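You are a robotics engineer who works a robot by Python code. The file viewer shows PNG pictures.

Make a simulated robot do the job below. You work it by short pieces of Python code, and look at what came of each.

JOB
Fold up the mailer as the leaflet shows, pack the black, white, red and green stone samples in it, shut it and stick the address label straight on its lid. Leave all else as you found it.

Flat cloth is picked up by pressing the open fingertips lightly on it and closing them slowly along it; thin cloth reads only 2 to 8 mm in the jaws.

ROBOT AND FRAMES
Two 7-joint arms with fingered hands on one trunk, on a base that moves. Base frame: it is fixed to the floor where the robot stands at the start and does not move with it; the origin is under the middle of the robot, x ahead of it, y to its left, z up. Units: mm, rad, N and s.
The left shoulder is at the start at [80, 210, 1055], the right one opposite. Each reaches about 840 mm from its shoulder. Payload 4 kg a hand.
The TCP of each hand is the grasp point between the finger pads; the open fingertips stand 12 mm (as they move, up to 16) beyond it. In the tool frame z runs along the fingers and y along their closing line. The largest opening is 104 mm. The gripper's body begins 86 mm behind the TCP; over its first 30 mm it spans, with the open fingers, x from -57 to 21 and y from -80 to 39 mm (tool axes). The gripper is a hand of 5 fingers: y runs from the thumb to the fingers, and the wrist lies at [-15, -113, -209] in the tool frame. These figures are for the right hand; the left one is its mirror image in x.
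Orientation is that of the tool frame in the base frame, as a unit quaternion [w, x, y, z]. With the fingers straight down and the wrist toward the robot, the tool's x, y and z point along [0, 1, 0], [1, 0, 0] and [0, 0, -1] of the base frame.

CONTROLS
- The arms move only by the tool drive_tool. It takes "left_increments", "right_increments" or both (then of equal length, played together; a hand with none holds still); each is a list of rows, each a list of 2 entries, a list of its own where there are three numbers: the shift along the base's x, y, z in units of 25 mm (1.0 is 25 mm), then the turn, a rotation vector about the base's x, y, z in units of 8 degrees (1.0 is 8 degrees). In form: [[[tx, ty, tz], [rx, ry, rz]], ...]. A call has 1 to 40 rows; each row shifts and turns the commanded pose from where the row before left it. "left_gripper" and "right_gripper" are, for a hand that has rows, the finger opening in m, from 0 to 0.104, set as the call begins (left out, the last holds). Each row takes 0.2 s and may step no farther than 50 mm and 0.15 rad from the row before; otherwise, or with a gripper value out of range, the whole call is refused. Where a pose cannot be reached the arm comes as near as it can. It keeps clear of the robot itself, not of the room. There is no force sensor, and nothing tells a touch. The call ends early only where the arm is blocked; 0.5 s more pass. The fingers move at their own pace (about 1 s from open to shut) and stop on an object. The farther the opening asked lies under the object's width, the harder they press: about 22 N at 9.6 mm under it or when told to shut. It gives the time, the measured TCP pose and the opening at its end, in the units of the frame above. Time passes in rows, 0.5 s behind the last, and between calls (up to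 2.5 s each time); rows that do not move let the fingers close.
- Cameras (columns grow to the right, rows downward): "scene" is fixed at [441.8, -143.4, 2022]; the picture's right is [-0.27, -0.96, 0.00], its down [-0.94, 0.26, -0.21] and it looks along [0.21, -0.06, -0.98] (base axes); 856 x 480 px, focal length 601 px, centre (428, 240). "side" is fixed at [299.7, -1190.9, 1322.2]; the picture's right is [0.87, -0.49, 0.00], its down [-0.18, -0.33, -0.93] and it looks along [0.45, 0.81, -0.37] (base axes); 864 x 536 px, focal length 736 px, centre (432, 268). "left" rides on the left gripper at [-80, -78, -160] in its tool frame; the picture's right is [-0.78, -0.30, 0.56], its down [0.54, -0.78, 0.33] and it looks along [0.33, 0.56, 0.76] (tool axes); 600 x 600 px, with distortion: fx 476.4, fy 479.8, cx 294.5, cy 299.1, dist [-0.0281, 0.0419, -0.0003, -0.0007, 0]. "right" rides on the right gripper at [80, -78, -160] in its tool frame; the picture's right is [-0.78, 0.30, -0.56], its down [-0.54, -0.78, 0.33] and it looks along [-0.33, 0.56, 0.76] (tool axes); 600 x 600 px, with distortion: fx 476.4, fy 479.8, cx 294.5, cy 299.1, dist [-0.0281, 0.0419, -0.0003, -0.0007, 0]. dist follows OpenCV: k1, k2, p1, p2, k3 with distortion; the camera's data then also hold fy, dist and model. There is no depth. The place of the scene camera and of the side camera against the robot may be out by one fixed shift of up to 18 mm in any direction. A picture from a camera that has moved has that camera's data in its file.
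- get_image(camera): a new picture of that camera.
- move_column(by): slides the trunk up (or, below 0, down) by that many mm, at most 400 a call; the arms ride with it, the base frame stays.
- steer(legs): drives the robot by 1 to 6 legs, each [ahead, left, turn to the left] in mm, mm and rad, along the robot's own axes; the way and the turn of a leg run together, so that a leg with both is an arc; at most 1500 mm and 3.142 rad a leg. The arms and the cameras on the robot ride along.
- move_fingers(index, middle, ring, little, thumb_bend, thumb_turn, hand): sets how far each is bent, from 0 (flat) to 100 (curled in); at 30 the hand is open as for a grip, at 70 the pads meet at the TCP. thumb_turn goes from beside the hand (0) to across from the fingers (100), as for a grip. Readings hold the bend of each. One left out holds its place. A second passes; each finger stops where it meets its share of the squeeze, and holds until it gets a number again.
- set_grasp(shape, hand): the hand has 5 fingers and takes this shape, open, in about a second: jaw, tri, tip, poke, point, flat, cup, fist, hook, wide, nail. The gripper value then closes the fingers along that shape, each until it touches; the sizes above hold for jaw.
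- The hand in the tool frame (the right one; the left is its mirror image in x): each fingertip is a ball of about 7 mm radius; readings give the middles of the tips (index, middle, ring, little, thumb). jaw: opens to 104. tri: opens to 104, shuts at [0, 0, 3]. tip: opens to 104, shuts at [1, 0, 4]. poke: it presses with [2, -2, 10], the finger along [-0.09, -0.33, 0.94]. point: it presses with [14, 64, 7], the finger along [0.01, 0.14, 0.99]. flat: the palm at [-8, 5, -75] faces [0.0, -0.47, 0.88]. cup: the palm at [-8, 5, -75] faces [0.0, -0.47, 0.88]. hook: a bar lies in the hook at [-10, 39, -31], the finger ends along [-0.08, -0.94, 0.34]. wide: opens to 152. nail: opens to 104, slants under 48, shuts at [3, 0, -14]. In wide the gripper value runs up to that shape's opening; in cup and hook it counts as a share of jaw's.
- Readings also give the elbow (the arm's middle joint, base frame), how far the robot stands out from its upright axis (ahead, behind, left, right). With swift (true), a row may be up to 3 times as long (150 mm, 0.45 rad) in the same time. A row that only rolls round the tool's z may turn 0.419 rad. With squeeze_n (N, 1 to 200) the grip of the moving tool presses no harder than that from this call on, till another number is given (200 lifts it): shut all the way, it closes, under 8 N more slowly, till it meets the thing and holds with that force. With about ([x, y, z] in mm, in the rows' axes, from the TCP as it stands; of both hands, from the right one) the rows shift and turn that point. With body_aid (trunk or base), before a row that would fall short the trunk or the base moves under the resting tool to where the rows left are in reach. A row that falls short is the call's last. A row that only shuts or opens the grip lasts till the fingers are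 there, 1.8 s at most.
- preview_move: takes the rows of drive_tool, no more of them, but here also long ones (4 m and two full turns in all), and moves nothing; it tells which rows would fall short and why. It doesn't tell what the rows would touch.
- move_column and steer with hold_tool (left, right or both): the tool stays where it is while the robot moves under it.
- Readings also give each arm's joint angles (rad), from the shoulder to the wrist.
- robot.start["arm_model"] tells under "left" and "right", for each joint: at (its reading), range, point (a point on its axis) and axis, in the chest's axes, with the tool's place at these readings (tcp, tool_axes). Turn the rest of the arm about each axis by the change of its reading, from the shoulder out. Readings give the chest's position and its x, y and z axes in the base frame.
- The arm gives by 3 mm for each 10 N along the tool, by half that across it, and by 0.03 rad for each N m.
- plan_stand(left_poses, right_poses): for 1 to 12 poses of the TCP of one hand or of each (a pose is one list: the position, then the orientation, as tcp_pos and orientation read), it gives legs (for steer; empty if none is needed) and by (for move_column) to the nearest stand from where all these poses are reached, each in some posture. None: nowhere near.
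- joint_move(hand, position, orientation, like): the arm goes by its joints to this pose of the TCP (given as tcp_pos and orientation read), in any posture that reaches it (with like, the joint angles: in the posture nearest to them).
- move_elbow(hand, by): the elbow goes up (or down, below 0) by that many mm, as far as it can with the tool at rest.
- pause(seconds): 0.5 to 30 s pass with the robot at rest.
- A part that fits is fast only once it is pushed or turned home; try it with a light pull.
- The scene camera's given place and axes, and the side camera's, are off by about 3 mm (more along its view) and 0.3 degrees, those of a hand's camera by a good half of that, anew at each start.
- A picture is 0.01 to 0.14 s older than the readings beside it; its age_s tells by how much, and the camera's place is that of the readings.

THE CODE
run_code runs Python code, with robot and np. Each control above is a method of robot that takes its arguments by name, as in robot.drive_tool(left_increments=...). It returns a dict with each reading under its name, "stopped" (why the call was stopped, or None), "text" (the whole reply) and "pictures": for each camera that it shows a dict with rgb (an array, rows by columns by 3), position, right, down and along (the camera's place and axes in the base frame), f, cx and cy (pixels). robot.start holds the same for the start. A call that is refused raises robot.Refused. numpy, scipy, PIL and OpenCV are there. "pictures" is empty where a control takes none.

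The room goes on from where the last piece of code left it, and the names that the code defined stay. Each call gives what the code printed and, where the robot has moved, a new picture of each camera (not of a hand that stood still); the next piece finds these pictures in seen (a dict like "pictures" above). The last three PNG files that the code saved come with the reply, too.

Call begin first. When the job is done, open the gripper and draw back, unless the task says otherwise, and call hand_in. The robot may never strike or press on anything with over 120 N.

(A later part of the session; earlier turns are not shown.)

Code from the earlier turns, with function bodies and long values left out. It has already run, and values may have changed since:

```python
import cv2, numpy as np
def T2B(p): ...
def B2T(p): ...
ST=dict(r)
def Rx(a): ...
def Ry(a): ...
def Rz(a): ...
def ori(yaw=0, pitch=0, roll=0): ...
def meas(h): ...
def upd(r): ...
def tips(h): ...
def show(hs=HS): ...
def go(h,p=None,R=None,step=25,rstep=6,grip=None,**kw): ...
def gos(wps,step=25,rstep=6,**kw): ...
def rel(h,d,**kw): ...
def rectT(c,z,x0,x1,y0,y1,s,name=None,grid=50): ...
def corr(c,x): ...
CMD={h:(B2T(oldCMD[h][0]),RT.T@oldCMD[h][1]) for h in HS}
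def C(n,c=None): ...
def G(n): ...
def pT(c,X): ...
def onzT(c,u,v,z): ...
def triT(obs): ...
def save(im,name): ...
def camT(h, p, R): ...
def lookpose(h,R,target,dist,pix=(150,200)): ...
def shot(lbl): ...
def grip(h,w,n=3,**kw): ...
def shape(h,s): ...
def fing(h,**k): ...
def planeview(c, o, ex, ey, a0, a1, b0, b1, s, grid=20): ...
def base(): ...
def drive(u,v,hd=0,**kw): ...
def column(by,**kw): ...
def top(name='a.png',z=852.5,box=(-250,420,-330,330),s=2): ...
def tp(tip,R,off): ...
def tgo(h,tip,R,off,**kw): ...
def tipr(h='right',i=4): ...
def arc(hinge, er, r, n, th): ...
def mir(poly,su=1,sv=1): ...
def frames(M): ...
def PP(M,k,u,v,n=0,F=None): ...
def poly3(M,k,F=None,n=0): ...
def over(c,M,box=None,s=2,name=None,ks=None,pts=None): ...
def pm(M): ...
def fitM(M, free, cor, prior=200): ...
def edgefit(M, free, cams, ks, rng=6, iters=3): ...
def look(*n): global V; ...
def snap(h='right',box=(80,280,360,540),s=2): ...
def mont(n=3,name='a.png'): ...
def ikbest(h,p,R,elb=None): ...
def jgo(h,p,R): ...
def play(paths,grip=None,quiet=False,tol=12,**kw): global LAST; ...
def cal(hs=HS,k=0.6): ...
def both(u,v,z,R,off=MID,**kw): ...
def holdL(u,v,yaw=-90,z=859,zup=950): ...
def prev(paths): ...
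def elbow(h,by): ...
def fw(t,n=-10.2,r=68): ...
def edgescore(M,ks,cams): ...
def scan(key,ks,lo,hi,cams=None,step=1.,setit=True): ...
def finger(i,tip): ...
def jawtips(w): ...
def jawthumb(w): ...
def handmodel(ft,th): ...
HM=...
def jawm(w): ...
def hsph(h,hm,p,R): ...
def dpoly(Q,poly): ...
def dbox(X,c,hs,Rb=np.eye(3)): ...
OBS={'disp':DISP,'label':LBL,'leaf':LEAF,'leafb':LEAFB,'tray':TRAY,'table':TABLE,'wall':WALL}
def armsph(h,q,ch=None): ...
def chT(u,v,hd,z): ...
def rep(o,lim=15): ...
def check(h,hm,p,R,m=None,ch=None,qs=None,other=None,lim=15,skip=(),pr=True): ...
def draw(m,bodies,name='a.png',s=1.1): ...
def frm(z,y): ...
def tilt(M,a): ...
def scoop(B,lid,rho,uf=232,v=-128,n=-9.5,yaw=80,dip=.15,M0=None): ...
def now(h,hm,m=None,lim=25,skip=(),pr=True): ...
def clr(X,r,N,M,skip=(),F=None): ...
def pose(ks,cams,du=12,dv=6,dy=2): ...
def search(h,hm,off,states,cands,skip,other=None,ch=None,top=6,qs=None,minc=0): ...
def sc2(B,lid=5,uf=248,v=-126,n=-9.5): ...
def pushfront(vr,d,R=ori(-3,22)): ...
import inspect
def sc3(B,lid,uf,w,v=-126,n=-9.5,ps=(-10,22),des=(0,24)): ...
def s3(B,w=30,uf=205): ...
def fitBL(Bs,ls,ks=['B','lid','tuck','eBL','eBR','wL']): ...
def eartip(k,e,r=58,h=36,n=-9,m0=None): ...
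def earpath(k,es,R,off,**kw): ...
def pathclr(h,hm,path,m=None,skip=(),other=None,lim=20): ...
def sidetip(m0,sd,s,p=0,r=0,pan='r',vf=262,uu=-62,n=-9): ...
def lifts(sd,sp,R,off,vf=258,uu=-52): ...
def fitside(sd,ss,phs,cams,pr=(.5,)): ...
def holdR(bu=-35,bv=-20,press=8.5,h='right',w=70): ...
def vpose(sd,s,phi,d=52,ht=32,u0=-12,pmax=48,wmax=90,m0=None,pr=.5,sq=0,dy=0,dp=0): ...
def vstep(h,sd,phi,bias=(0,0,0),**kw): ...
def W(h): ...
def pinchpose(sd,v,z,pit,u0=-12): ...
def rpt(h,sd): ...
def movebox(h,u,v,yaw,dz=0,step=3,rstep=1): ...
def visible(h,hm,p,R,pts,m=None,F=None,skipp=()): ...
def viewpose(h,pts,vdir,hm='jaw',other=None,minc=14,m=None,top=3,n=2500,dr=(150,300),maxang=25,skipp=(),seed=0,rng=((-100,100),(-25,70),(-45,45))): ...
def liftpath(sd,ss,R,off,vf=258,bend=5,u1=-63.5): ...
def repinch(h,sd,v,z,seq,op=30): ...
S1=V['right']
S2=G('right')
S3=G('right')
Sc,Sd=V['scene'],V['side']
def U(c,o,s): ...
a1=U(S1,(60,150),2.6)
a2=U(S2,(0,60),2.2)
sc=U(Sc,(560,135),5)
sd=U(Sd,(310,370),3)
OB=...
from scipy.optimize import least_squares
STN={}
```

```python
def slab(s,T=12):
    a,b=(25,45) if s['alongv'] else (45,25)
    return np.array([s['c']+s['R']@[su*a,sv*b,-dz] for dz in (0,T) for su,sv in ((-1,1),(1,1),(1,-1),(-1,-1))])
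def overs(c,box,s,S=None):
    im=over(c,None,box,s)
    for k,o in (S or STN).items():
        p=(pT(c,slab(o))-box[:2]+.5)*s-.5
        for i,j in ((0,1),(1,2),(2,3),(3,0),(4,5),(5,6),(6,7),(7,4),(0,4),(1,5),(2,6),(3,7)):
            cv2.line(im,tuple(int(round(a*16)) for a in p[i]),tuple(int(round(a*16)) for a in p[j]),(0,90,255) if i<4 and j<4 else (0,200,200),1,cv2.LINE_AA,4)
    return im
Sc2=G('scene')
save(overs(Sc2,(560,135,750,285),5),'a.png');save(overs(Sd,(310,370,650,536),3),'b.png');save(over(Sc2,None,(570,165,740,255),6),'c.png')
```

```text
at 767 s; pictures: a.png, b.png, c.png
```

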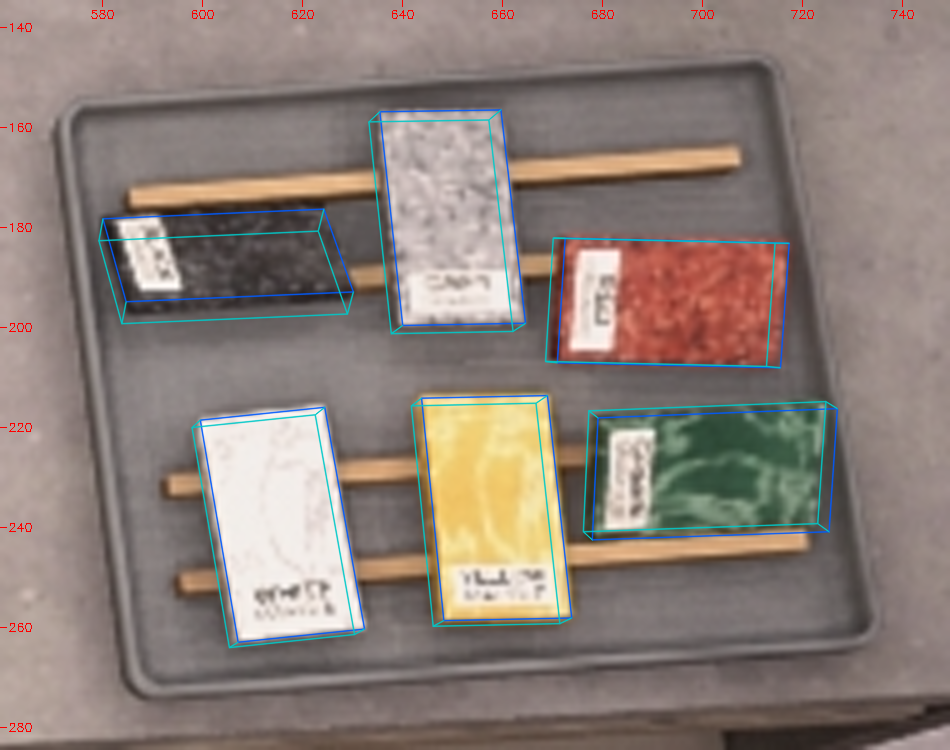

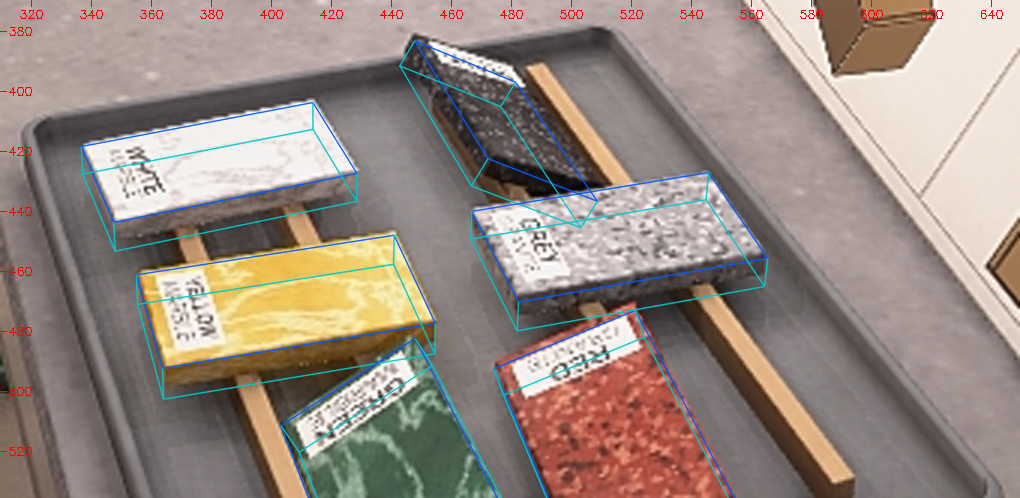

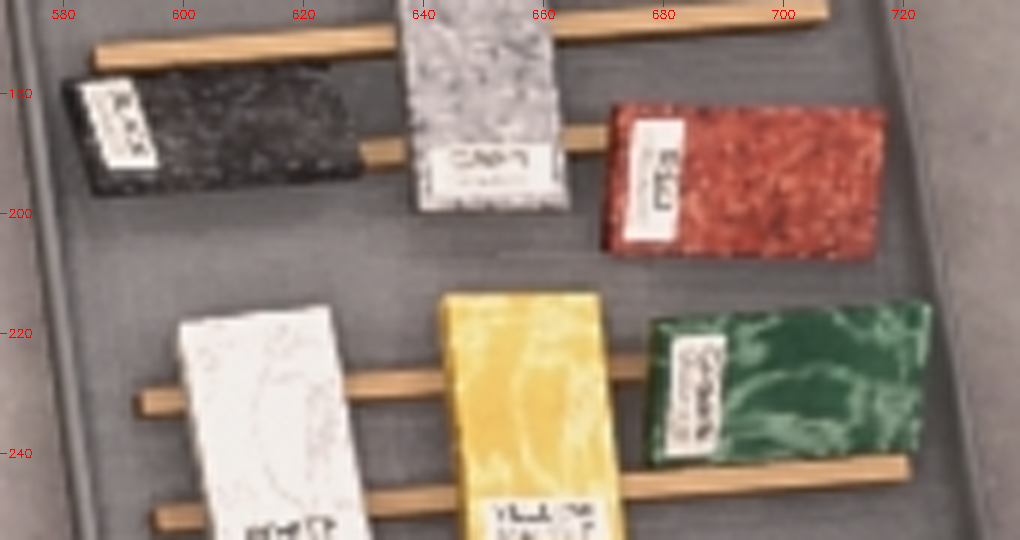

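```python
sc6=U(Sc2,(570,165),6);sc5=U(Sc2,(560,135),5)
OB['green']['BL'].append(sc6(656,318));OB['green']['BR'].append(sc6(933,302));OB['green']['FR'].append(sc6(917,452));OB['green']['FL'].append(sc6(650,463))
OB['black']={'FL':[a1(378,96),sc6(90,181),sd(415,34)],'BL':[a1(432,78),sc6(66,80),sd(526,84)],'BR':[a1(590,283),sc6(330,62)],'FR':[sc6(362,163),sd(497,155)]}
def fitslab(k,o,x0,alongv,fixroll=True):
    def corners(x):
        R=Rz(x[3])@Ry(x[4])@Rx(x[5]);a,b=(25,45) if alongv else (45,25)
        return {n:x[:3]+R@[su*a,sv*b,0] for n,(su,sv) in dict(FL=(-1,1),BL=(1,1),BR=(1,-1),FR=(-1,-1)).items()},R
    def res(x):
        C,_=corners(x);return np.r_[np.concatenate([(pT(c,C[n][None])[0]-[px,py])*np.linalg.norm(T2B(C[n])-c['position'])/c['f'] for n,ob in o.items() for c,px,py in ob]),x[5]*(3 if fixroll else 0)]
    r=least_squares(res,x0,loss='soft_l1');STN[k]=dict(c=r.x[:3],R=corners(r.x)[1],alongv=alongv,x=r.x)
    print(k,np.round(r.x,1),'rms %.1f'%np.sqrt(np.mean(res(r.x)**2)),'lowest',np.round(slab(STN[k],10)[:,2].min(),1))
for k in STN: fitslab(k,OB[k],STN[k]['x'][:6],STN[k]['alongv'])
print('rail1 L',triT([a1(103,337),sc5(178,582)]));print('rail2 L',triT([a1(213,260),sc5(165,487)]));print('rail4 L',triT([a1(467,86),sc5(130,198),sd(535,65)]))
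print('rail1 R',triT([a2(215,645),sc5(808,540)]));print('rail4 R',triT([a2(543,332),sc5(741,157),sd(845,478)]))
for nm,ob in (('rim FL',[sc5(135,690),sd(35,125)]),('rim BL',[sc5(68,107),sd(603,31),a1(493,12)]),('rim BR',[sc5(768,66),a2(637,308)]),('rim FR',[sc5(868,636),a2(155,808)])): print(nm,triT(ob))
rectT(Sc2,872,-160,130,-790,-430,3,'a.png',20)
```

```text
white [ -81.2 -520.1  882.1    3.2    0.1   -0. ] rms 0.8 lowest 872.0
yellow [ -78.7 -605.2  882.3   -1.6    0.5   -0. ] rms 0.9 lowest 871.9
red [   2.6 -689.5  876.8   -4.1  -17.8    0. ] rms 1.0 lowest 859.6
green [ -67.9 -692.3  879.2    0.3  -28.9   -0.1] rms 1.2 lowest 858.3
black [  33.8 -513.2  873.8    0.2   30.9   -0.2] rms 1.7 lowest 852.2
grey [  41.5 -603.2  882.1   -1.3    0.7    0.1] rms 0.9 lowest 871.5
rail1 L (array([ -99.6, -482.1,  864.1]), [0.2, 0.2])
rail2 L (array([ -60.6, -480.7,  866.4]), [0.4, 0.4])
rail4 L (array([  58.4, -477.7,  871.5]), [1.7, 0.4, 1.3])
rail1 R (array([ -96.3, -730.7,  873.9]), [0.2, 0.2])
rail4 R (array([  62.7, -727.3,  873.9]), [2.5, 0.7, 1.9])
rim FL (array([-140.9, -459.2,  869.2]), [1.7, 1.7])
rim BL (array([  97.6, -457.7,  867.9]), [2.6, 2.5, 3.9])
rim BR (array([ 102.1, -744.8,  872.7]), [0.2, 0.2])
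rim FR (array([-135.2, -751. ,  869.1]), [0.1, 0.1])
at 767 s; pictures: a.png
```

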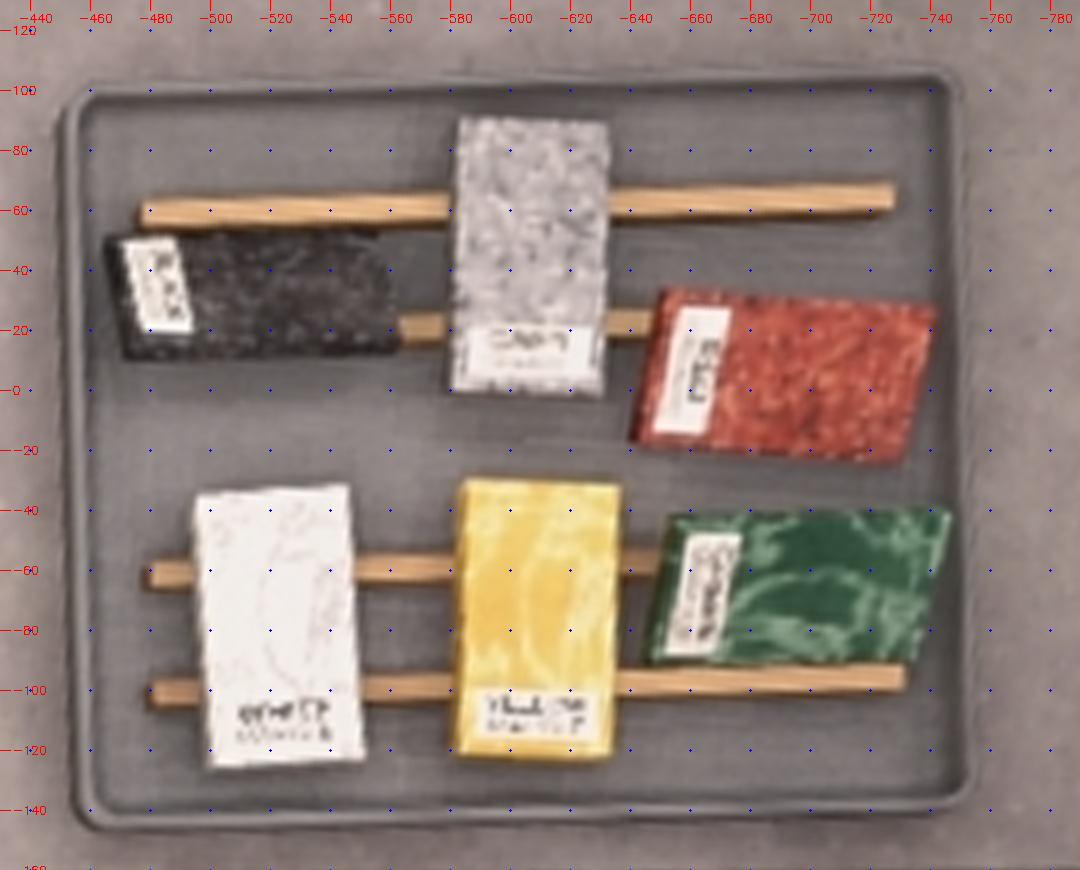

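```python
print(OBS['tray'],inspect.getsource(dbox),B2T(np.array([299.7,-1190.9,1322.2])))
go('right',[-100,-520,1030],ori(70,0,0),quiet=True)
drive(-560,-400,0)
go('right',[-20,-520,1000],ori(90,0,0),quiet=True)
def tl(h): p,R=meas(h);return (tips(h)-p)@R
SH={}
for s in ('tri','tip'):
    shape('right',s);robot.pause(seconds=.7)
    for w in (98,90,60,50):
        grip('right',w);t=np.mean([(upd(robot.pause(seconds=.5)),tl('right'))[1] for i in range(2)],0);SH[s,w]=t;print(s,w,ST['right_grip_width'],np.round(t,1).tolist())
grip('right',98)
look('right','side')
```

```text
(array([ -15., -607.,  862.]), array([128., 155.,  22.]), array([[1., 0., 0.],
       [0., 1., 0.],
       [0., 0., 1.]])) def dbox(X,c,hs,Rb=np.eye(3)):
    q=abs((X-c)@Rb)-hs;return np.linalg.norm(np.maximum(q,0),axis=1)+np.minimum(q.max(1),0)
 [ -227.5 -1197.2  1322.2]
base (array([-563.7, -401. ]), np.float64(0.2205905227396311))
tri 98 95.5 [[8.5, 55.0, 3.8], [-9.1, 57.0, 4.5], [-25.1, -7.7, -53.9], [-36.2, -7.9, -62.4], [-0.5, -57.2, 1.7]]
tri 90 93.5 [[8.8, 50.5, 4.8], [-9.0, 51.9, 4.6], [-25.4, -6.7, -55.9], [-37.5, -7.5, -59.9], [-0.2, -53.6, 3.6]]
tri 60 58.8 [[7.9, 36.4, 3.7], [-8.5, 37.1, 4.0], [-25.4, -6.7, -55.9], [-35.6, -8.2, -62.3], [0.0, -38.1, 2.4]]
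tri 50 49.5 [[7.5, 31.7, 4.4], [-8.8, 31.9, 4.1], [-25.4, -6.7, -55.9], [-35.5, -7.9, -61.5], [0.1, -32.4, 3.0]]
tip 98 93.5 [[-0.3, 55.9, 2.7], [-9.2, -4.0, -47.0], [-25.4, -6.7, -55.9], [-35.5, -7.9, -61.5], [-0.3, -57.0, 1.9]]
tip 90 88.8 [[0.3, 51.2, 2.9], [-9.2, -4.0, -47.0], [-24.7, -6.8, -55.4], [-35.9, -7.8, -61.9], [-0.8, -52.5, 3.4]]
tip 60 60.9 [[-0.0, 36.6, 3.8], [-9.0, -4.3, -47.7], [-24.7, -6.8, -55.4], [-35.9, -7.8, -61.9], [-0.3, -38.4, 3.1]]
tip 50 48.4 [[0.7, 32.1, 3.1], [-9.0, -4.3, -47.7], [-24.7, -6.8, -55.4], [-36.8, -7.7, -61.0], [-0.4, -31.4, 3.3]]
at 796 s; pictures: scene, right, left, side
```

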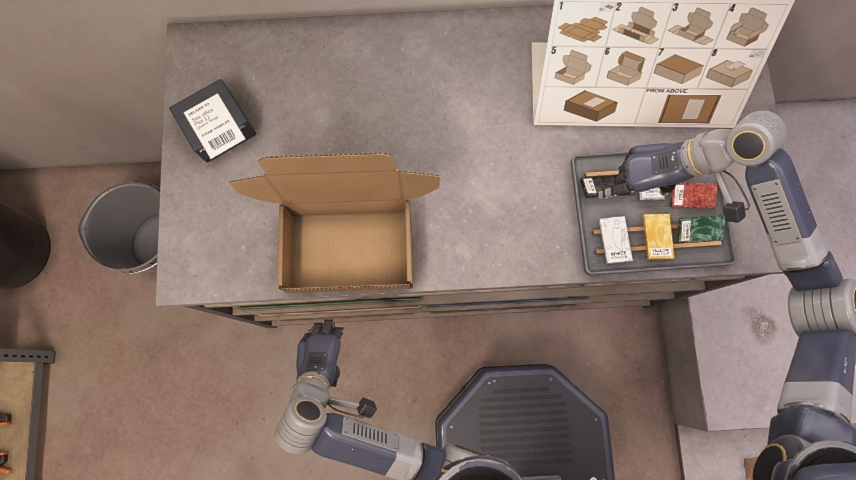

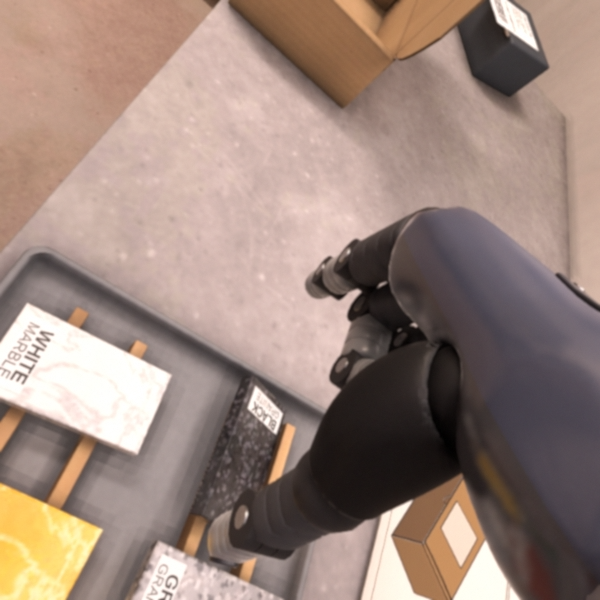

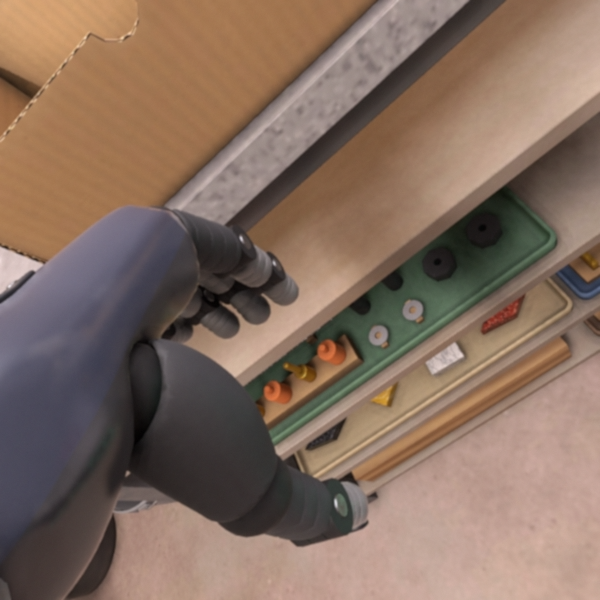

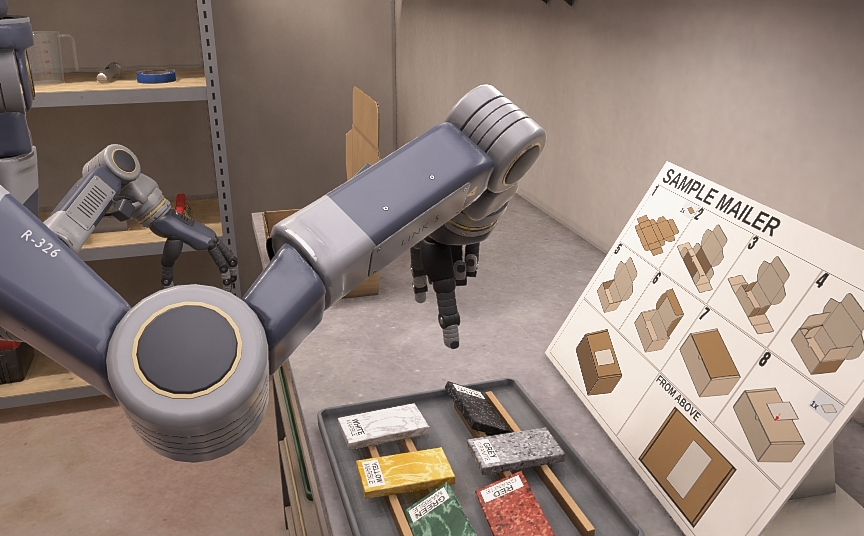

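```python
S4=V['right']
STN['black']['c']=np.array([31.5,-513.5,878]);STN['black']['R']=Rz(0.5)@Ry(29)
HM['tip']=handmodel([[0,56,3],[-9.2,-4,-47],[-25.4,-6.7,-55.9],[-35.5,-7.9,-61.5]],jawthumb(98))
TIPO=np.array([0,0,3.]);RG=ori(90,0,0)
tgo('right',np.array([19,-513,930.]),RG,TIPO,quiet=True);cal('right');S5=G('right')
def overs(c,box,s,S=None,T=10):
    im=over(c,None,box,s)
    for k,o in (S or STN).items():
        p=(pT(c,slab(o,T))-box[:2]+.5)*s-.5
        for i,j in ((0,1),(1,2),(2,3),(3,0),(4,5),(5,6),(6,7),(7,4),(0,4),(1,5),(2,6),(3,7)):
            if np.abs(p[[i,j]]).max()<5000: cv2.line(im,tuple(int(round(a*16)) for a in p[i]),tuple(int(round(a*16)) for a in p[j]),(0,90,255) if i<4 and j<4 else (0,200,200),1,cv2.LINE_AA,4)
    return im
def gam(c,g=.55): return {**c,'rgb':(255*(c['rgb']/255.)**g).astype(np.uint8)}
save(overs(gam(S4),(130,340,330,600),4),'a.png');save(overs(gam(S5),(130,280,400,600),3.2),'b.png');save(over(gam(S5),None,(130,280,400,600),3.2),'c.png')
```

```text
at 798 s; pictures: scene, right, side, a.png, b.png, c.png
```

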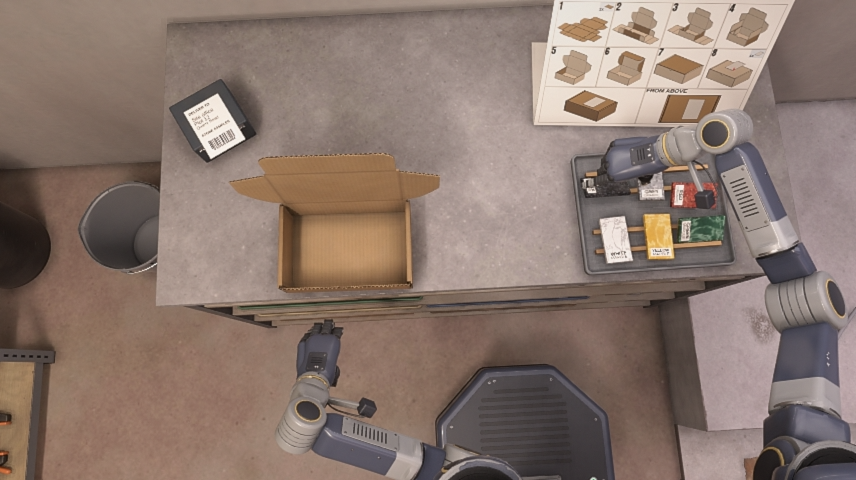

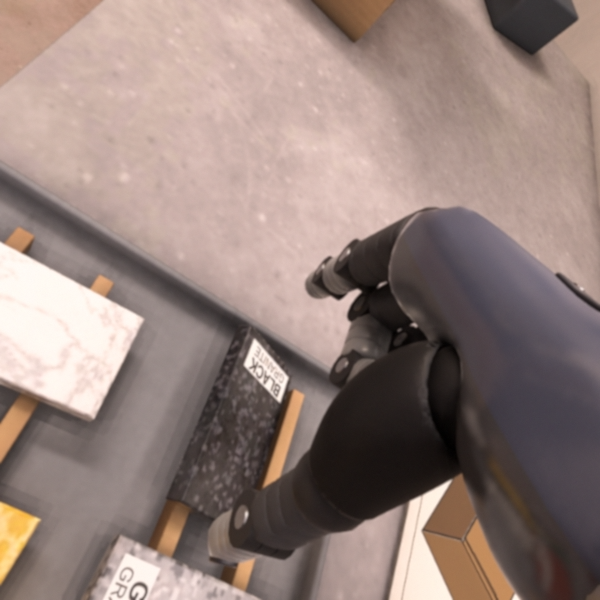

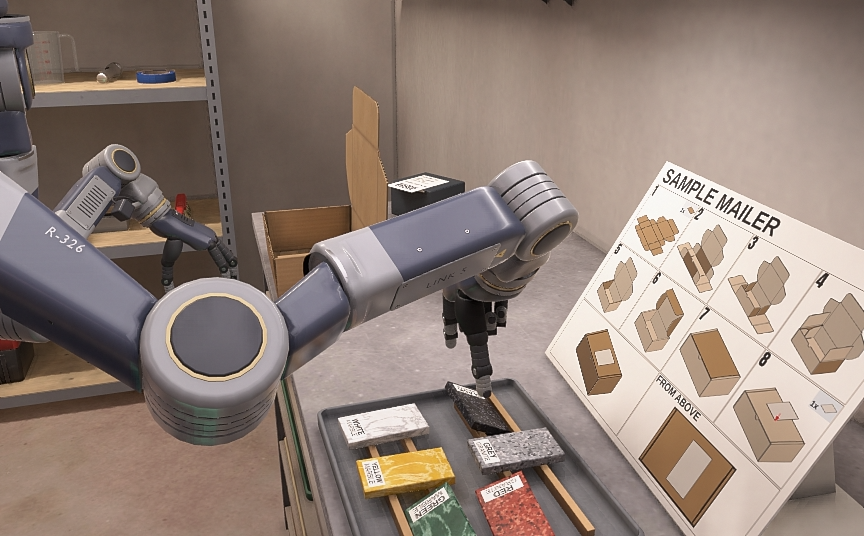

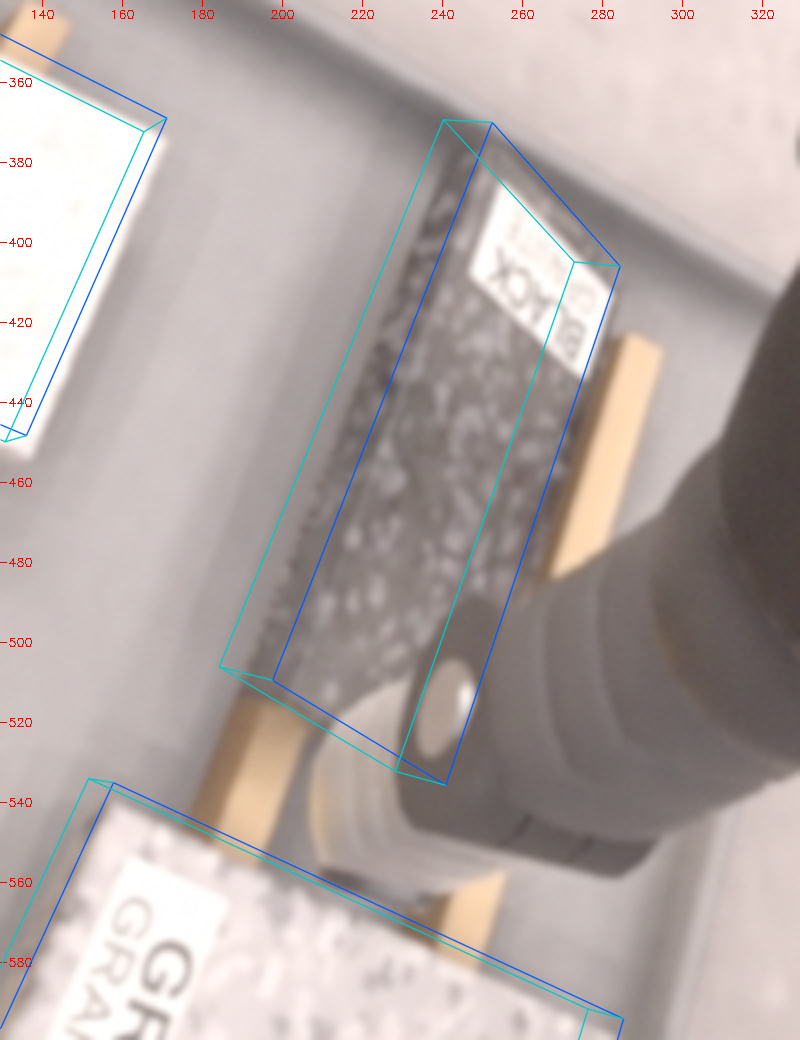

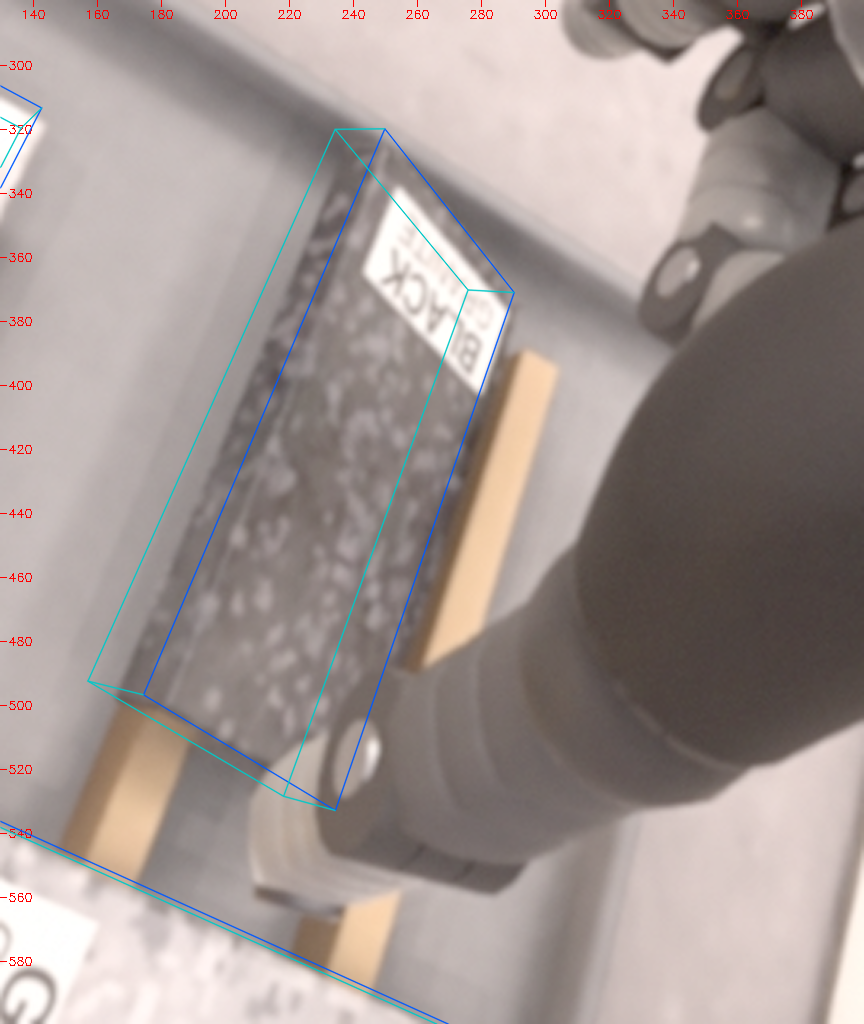

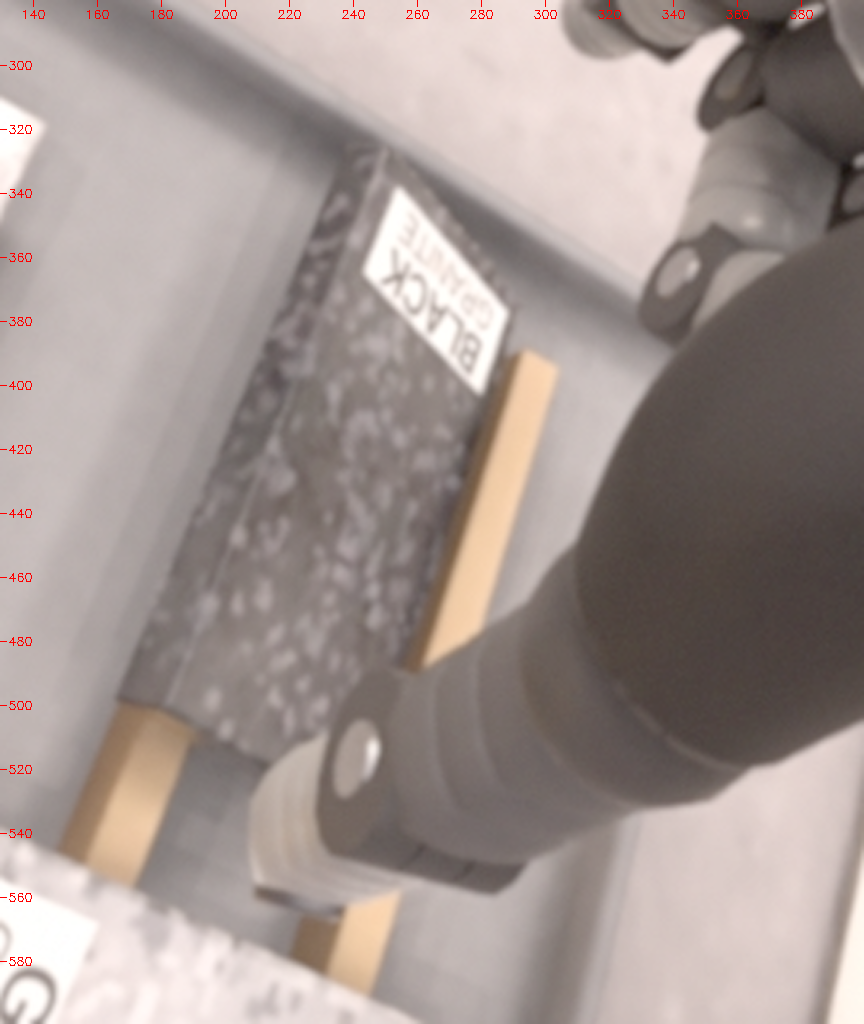

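```python
a5=U(S5,(130,280),3.2);a4=U(S4,(130,340),4)
o={'FL':[a5(386,150),a4(495,145),sd(415,34)],'FR':[a5(167,705),a4(287,703),sd(497,155)],'BL':[a5(516,308),a4(618,290),sd(526,84)],'BR':[a1(590,283)]}
fitslab('black',o,np.r_[STN['black']['c'],0,29,0],True)
print(np.round(slab(STN['black'],10),1))
print('grey FL',onzT(*a5(-10,830),882.1),onzT(*a4(108,805),882.1),slab(STN['grey'])[0],' grey edge',onzT(*a5(480,1022),882.1))
print('white BL',onzT(*a5(45,127),882.1),onzT(*a4(170,140),882.1),slab(STN['white'])[1])
im=over(gam(S5),None,(180,240,380,600),2.8)
for t in tips('right')[[0,4]]:
    p=(pT(S5,t[None])[0]-[180,240]+.5)*2.8-.5;r=7.3*476/np.linalg.norm(T2B(t)-S5['position'])*2.8
    cv2.circle(im,(int(p[0]),int(p[1])),int(r),(255,0,0),1)
save(im,'a.png');save(overs(gam(S5),(130,280,400,600),3.2),'b.png')
```

```text
black [  34.5 -514.6  875.4   -0.2   32.6   -0.1] rms 1.5 lowest 853.5
[[  13.5 -469.5  888.8]
 [  55.6 -469.7  861.9]
 [  55.4 -559.7  862.1]
 [  13.3 -559.5  889. ]
 [   8.1 -469.6  880.4]
 [  50.2 -469.7  853.5]
 [  50.  -559.7  853.6]
 [   7.9 -559.6  880.5]]
grey FL [   1.6 -578.6  882.1] [  -2.1 -579.8  882.1] [  -2.9 -577.2  882.7]  grey edge [  78.3 -577.2  882.1]
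white BL [ -35.8 -495.   882.1] [ -35.6 -495.4  882.1] [ -37.7 -492.6  882. ]
at 798 s; pictures: a.png, b.png
```

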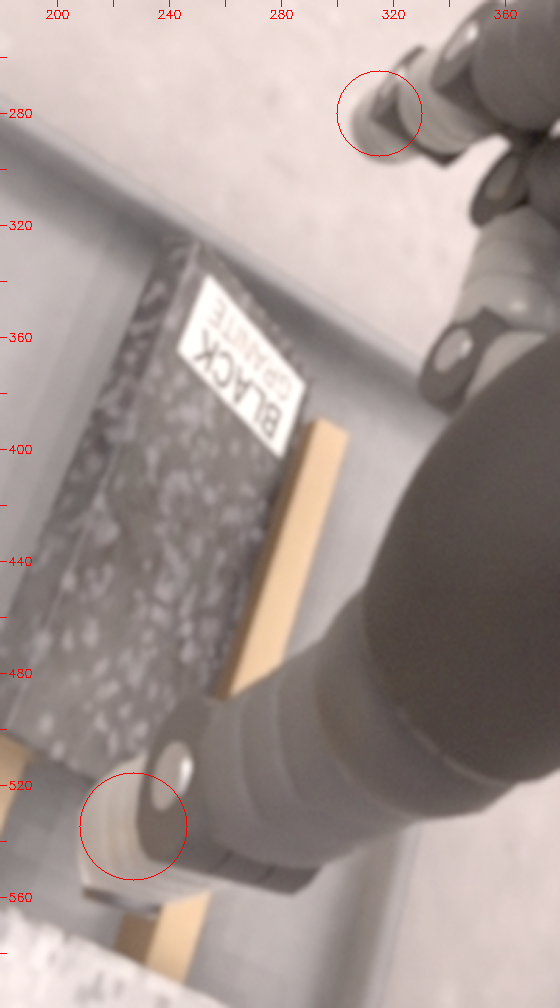

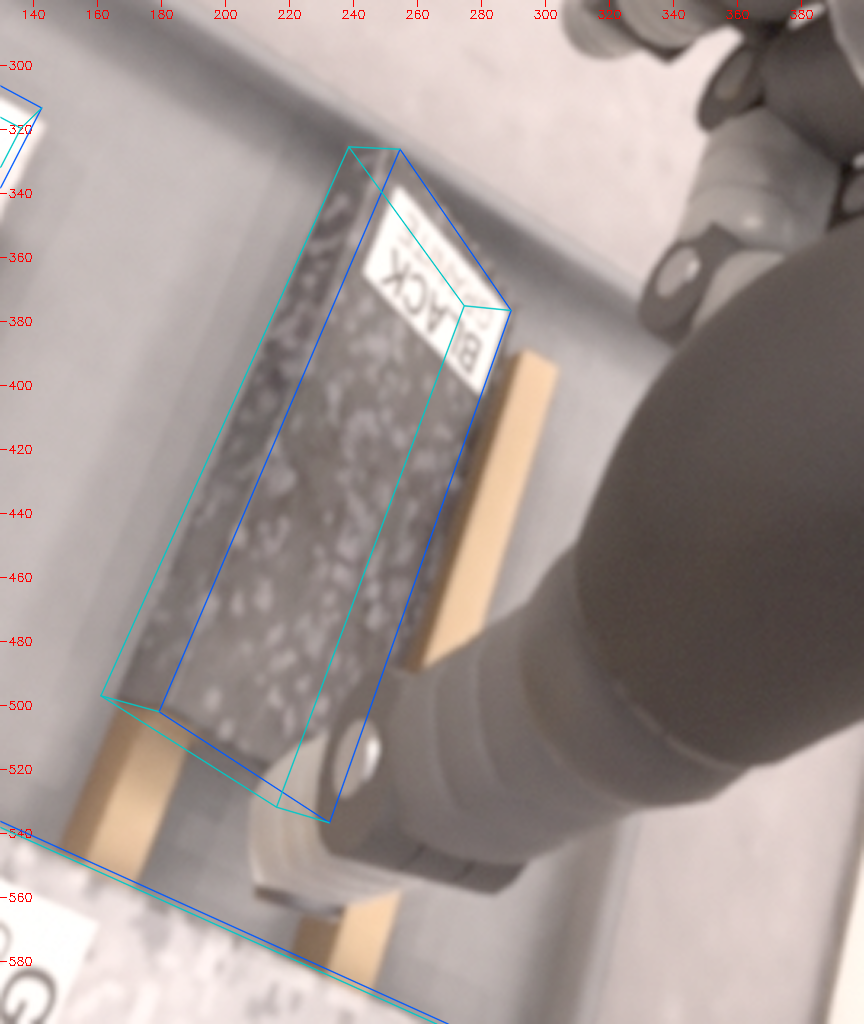

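```python
STN['black']['c']=np.array([34,-513.2,876.3]);STN['black']['R']=Rz(0)@Ry(31)
def tipavg(h,n=3):
    out=[]
    for i in range(n): upd(robot.pause(seconds=.5));out.append(tips(h))
    return np.mean(out,0)
grip('right',104);grip('right',97)
g=np.array([17.5,-511.7,881.5])
tgo('right',g+[0,0,16],RG,TIPO,step=8,quiet=True);cal('right');t=tipavg('right');print(np.round(t[[0,4]],1),ST['right_grip_width'])
look('right','side');save(over(gam(V['right']),None,(130,240,400,600),2.6),'a.png');save(over(V['side'],None,(420,340,560,480),6),'b.png')
```

```text
[[  17.5 -455.7  896.8]
 [  17.4 -570.   898. ]] 93.2
at 807 s; pictures: scene, right, side, a.png, b.png
```

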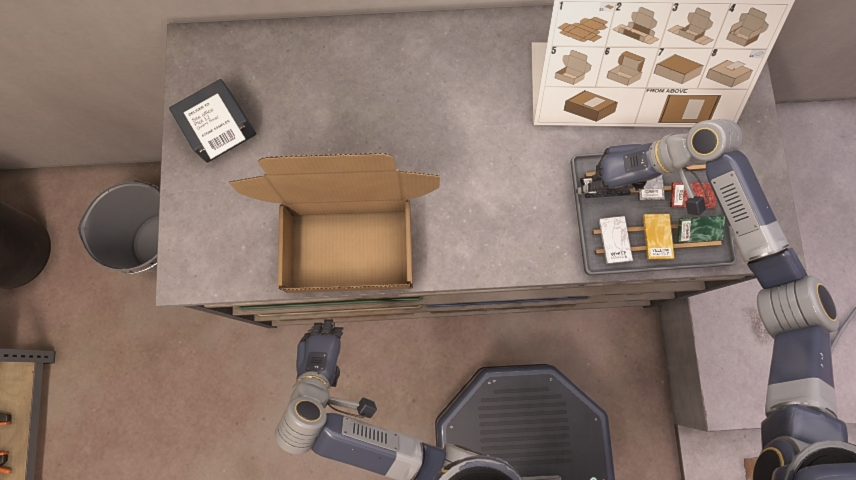

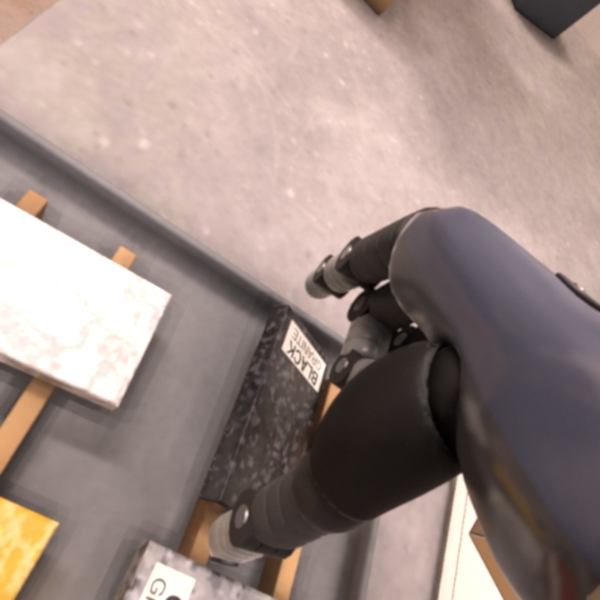

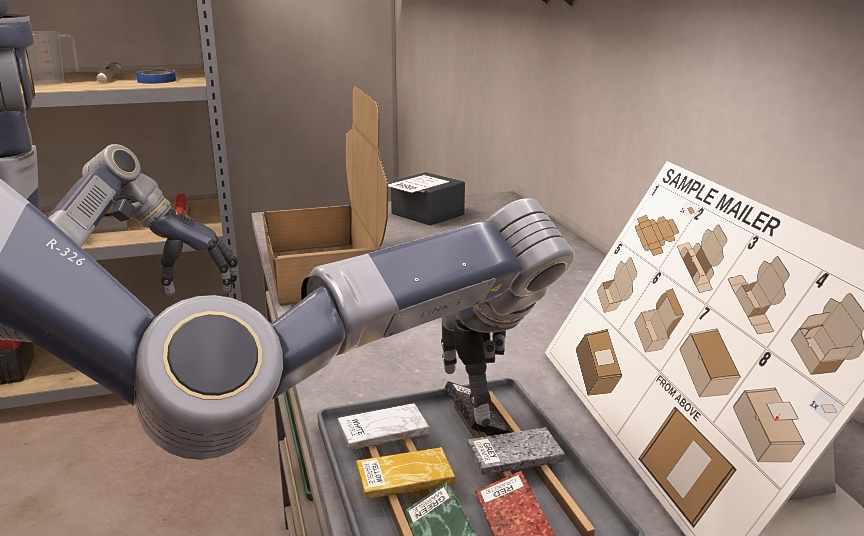

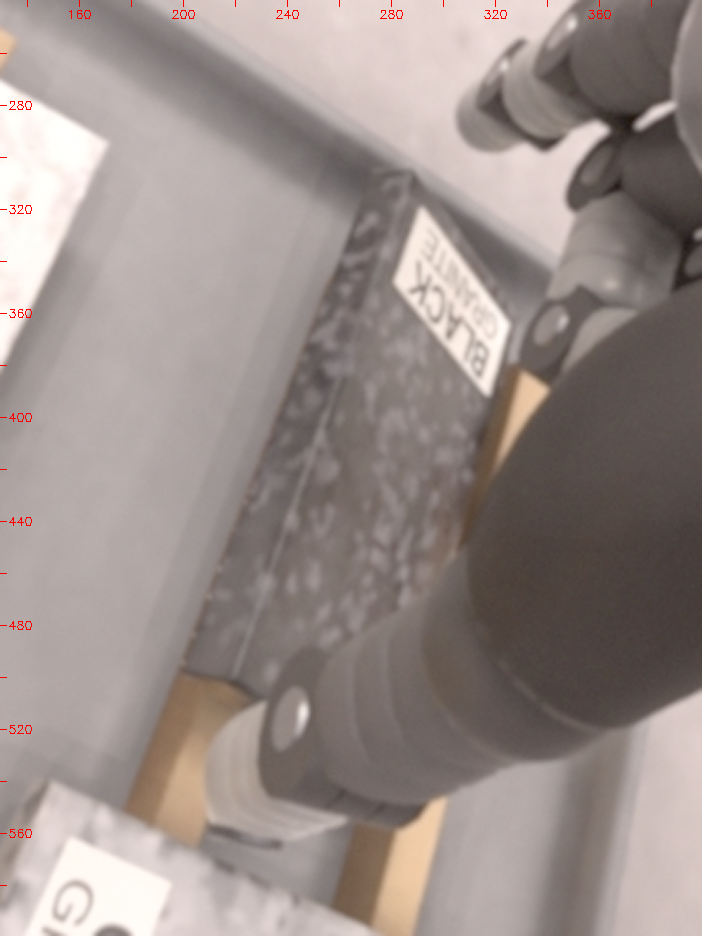

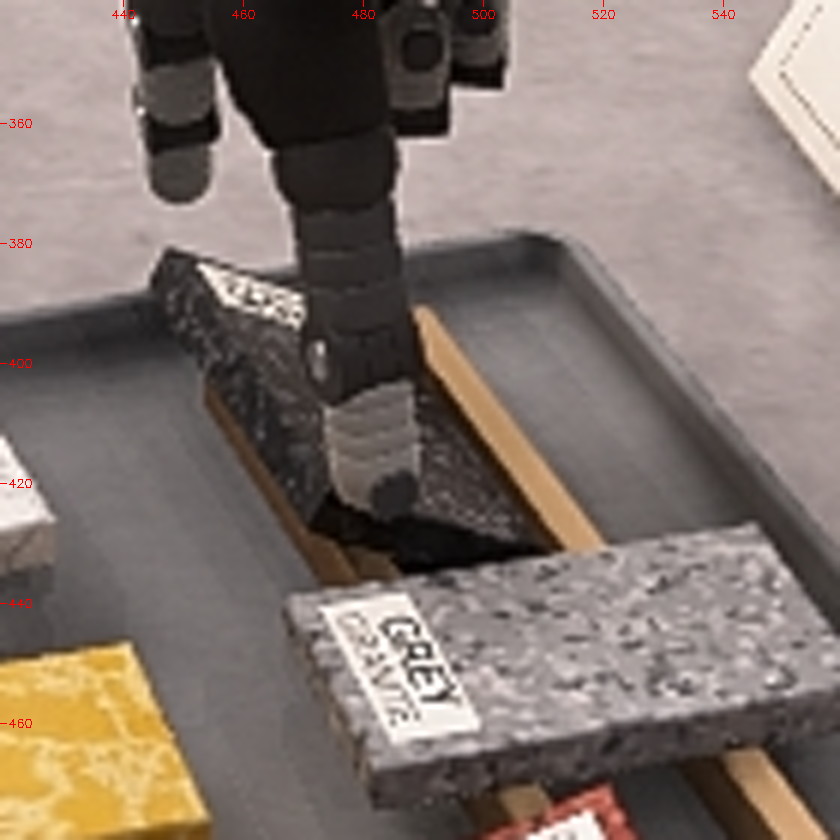

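```python
rel('right',[0,2.3,0],quiet=True);rel('right',[0,0,-16],step=3)
t=tipavg('right',2);print(np.round(t[[0,4]],1))
look('right','side');save(over(gam(V['right']),None,(130,240,400,600),2.6),'a.png');save(over(V['side'],None,(420,340,560,480),6),'b.png')
```

```text
right p [  17.7 -509.3  884.7] ypr [90.  -0.2 -0.1] err [0.4 0.3 0.7] dR 0.2 w 93.2 q [0.39, 1.07, -1.02, 0.84, 1.46, -1.41, -1.31]
[[  17.8 -453.   881.4]
 [  17.2 -566.2  882.8]]
at 810 s; pictures: scene, right, side, a.png, b.png
```

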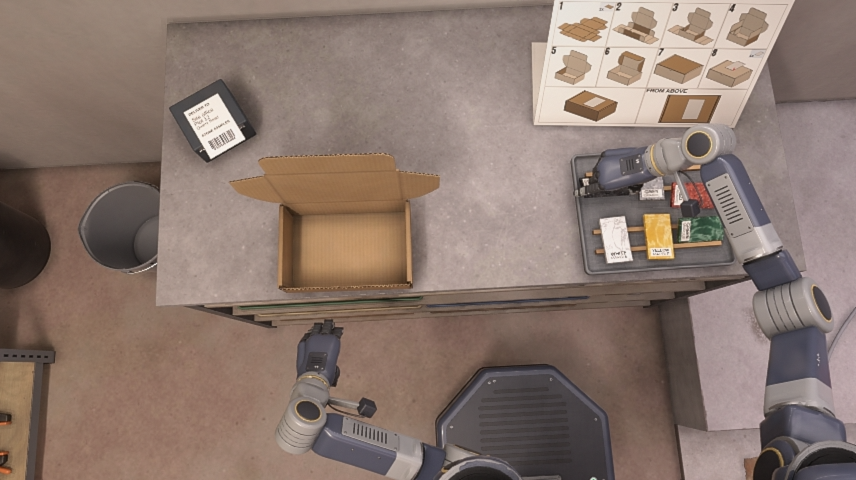

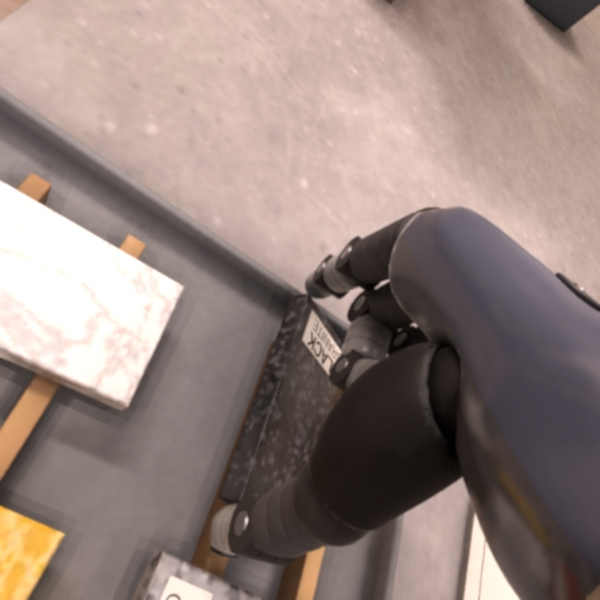

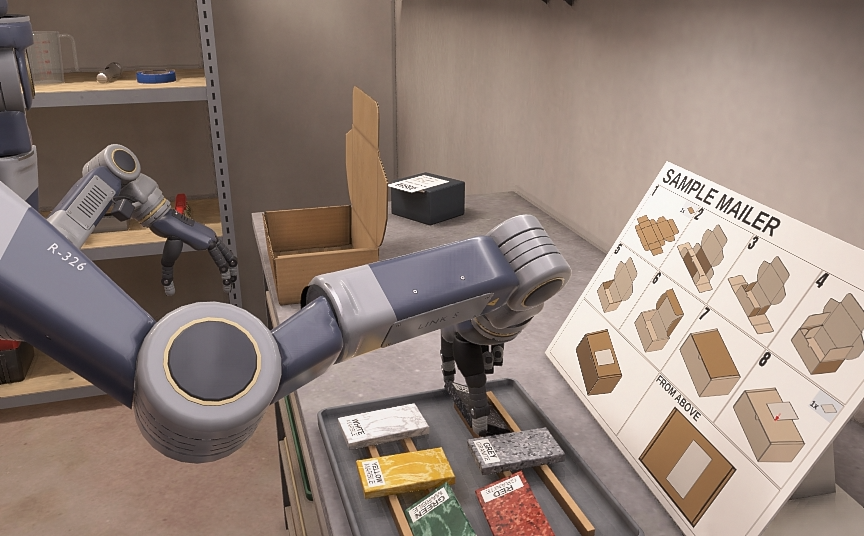

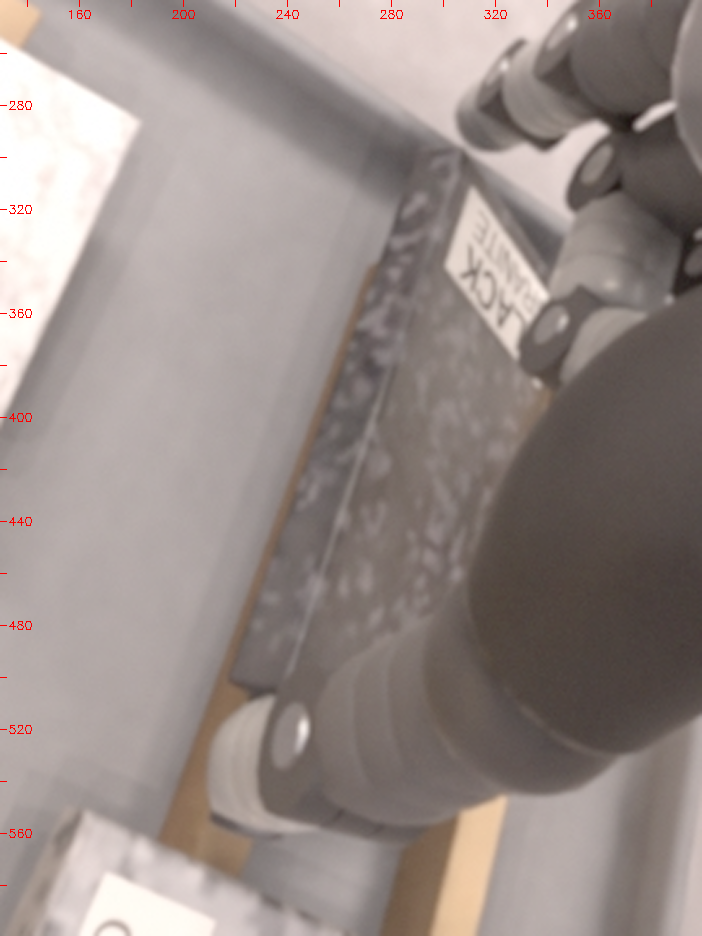

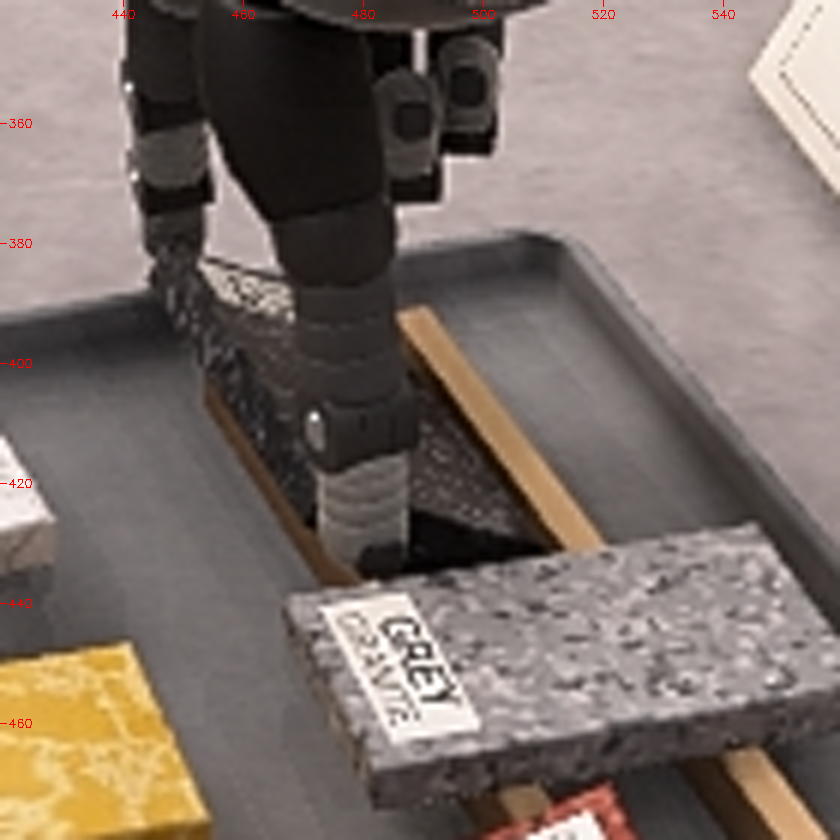

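```python
p,R=CMD['right']
play({'right':[(p+[-1.5,-1.5,0],R),(p+[-1.5,-3,0],R),(p+[-1.5,-3,0],R),(p+[-1.5,-3,0],R),(p+[-1.5,-3,0],R)]},grip={'right':70},squeeze_n=16)
print(np.round(tips('right')[[0,4]],1))
rel('right',[-2,0,12],step=3);print(np.round(tips('right')[[0,4]],1))
look('right','side');save(over(gam(V['right']),None,(130,240,400,600),2.6),'a.png');save(over(V['side'],None,(420,340,560,480),6),'b.png')
```

```text
right p [  16.4 -511.9  884.7] ypr [90.   0.1 -0.1] err [0.6 0.8 0.7] dR 0.2 w 88.7 q [0.4, 1.08, -1.04, 0.85, 1.49, -1.4, -1.32]
[[  16.9 -459.2  881.3]
 [  16.5 -560.1  881.1]]
right p [  12.9 -511.   897.3] ypr [89.9 -0.   0.1] err [-0.9  1.7  1.3] dR 0.2 w 88.7 q [0.42, 1.09, -1.04, 0.88, 1.48, -1.42, -1.28]
[[  12.6 -459.8  892.2]
 [  12.8 -559.9  894.4]]
at 815 s; pictures: scene, right, side, a.png, b.png
```

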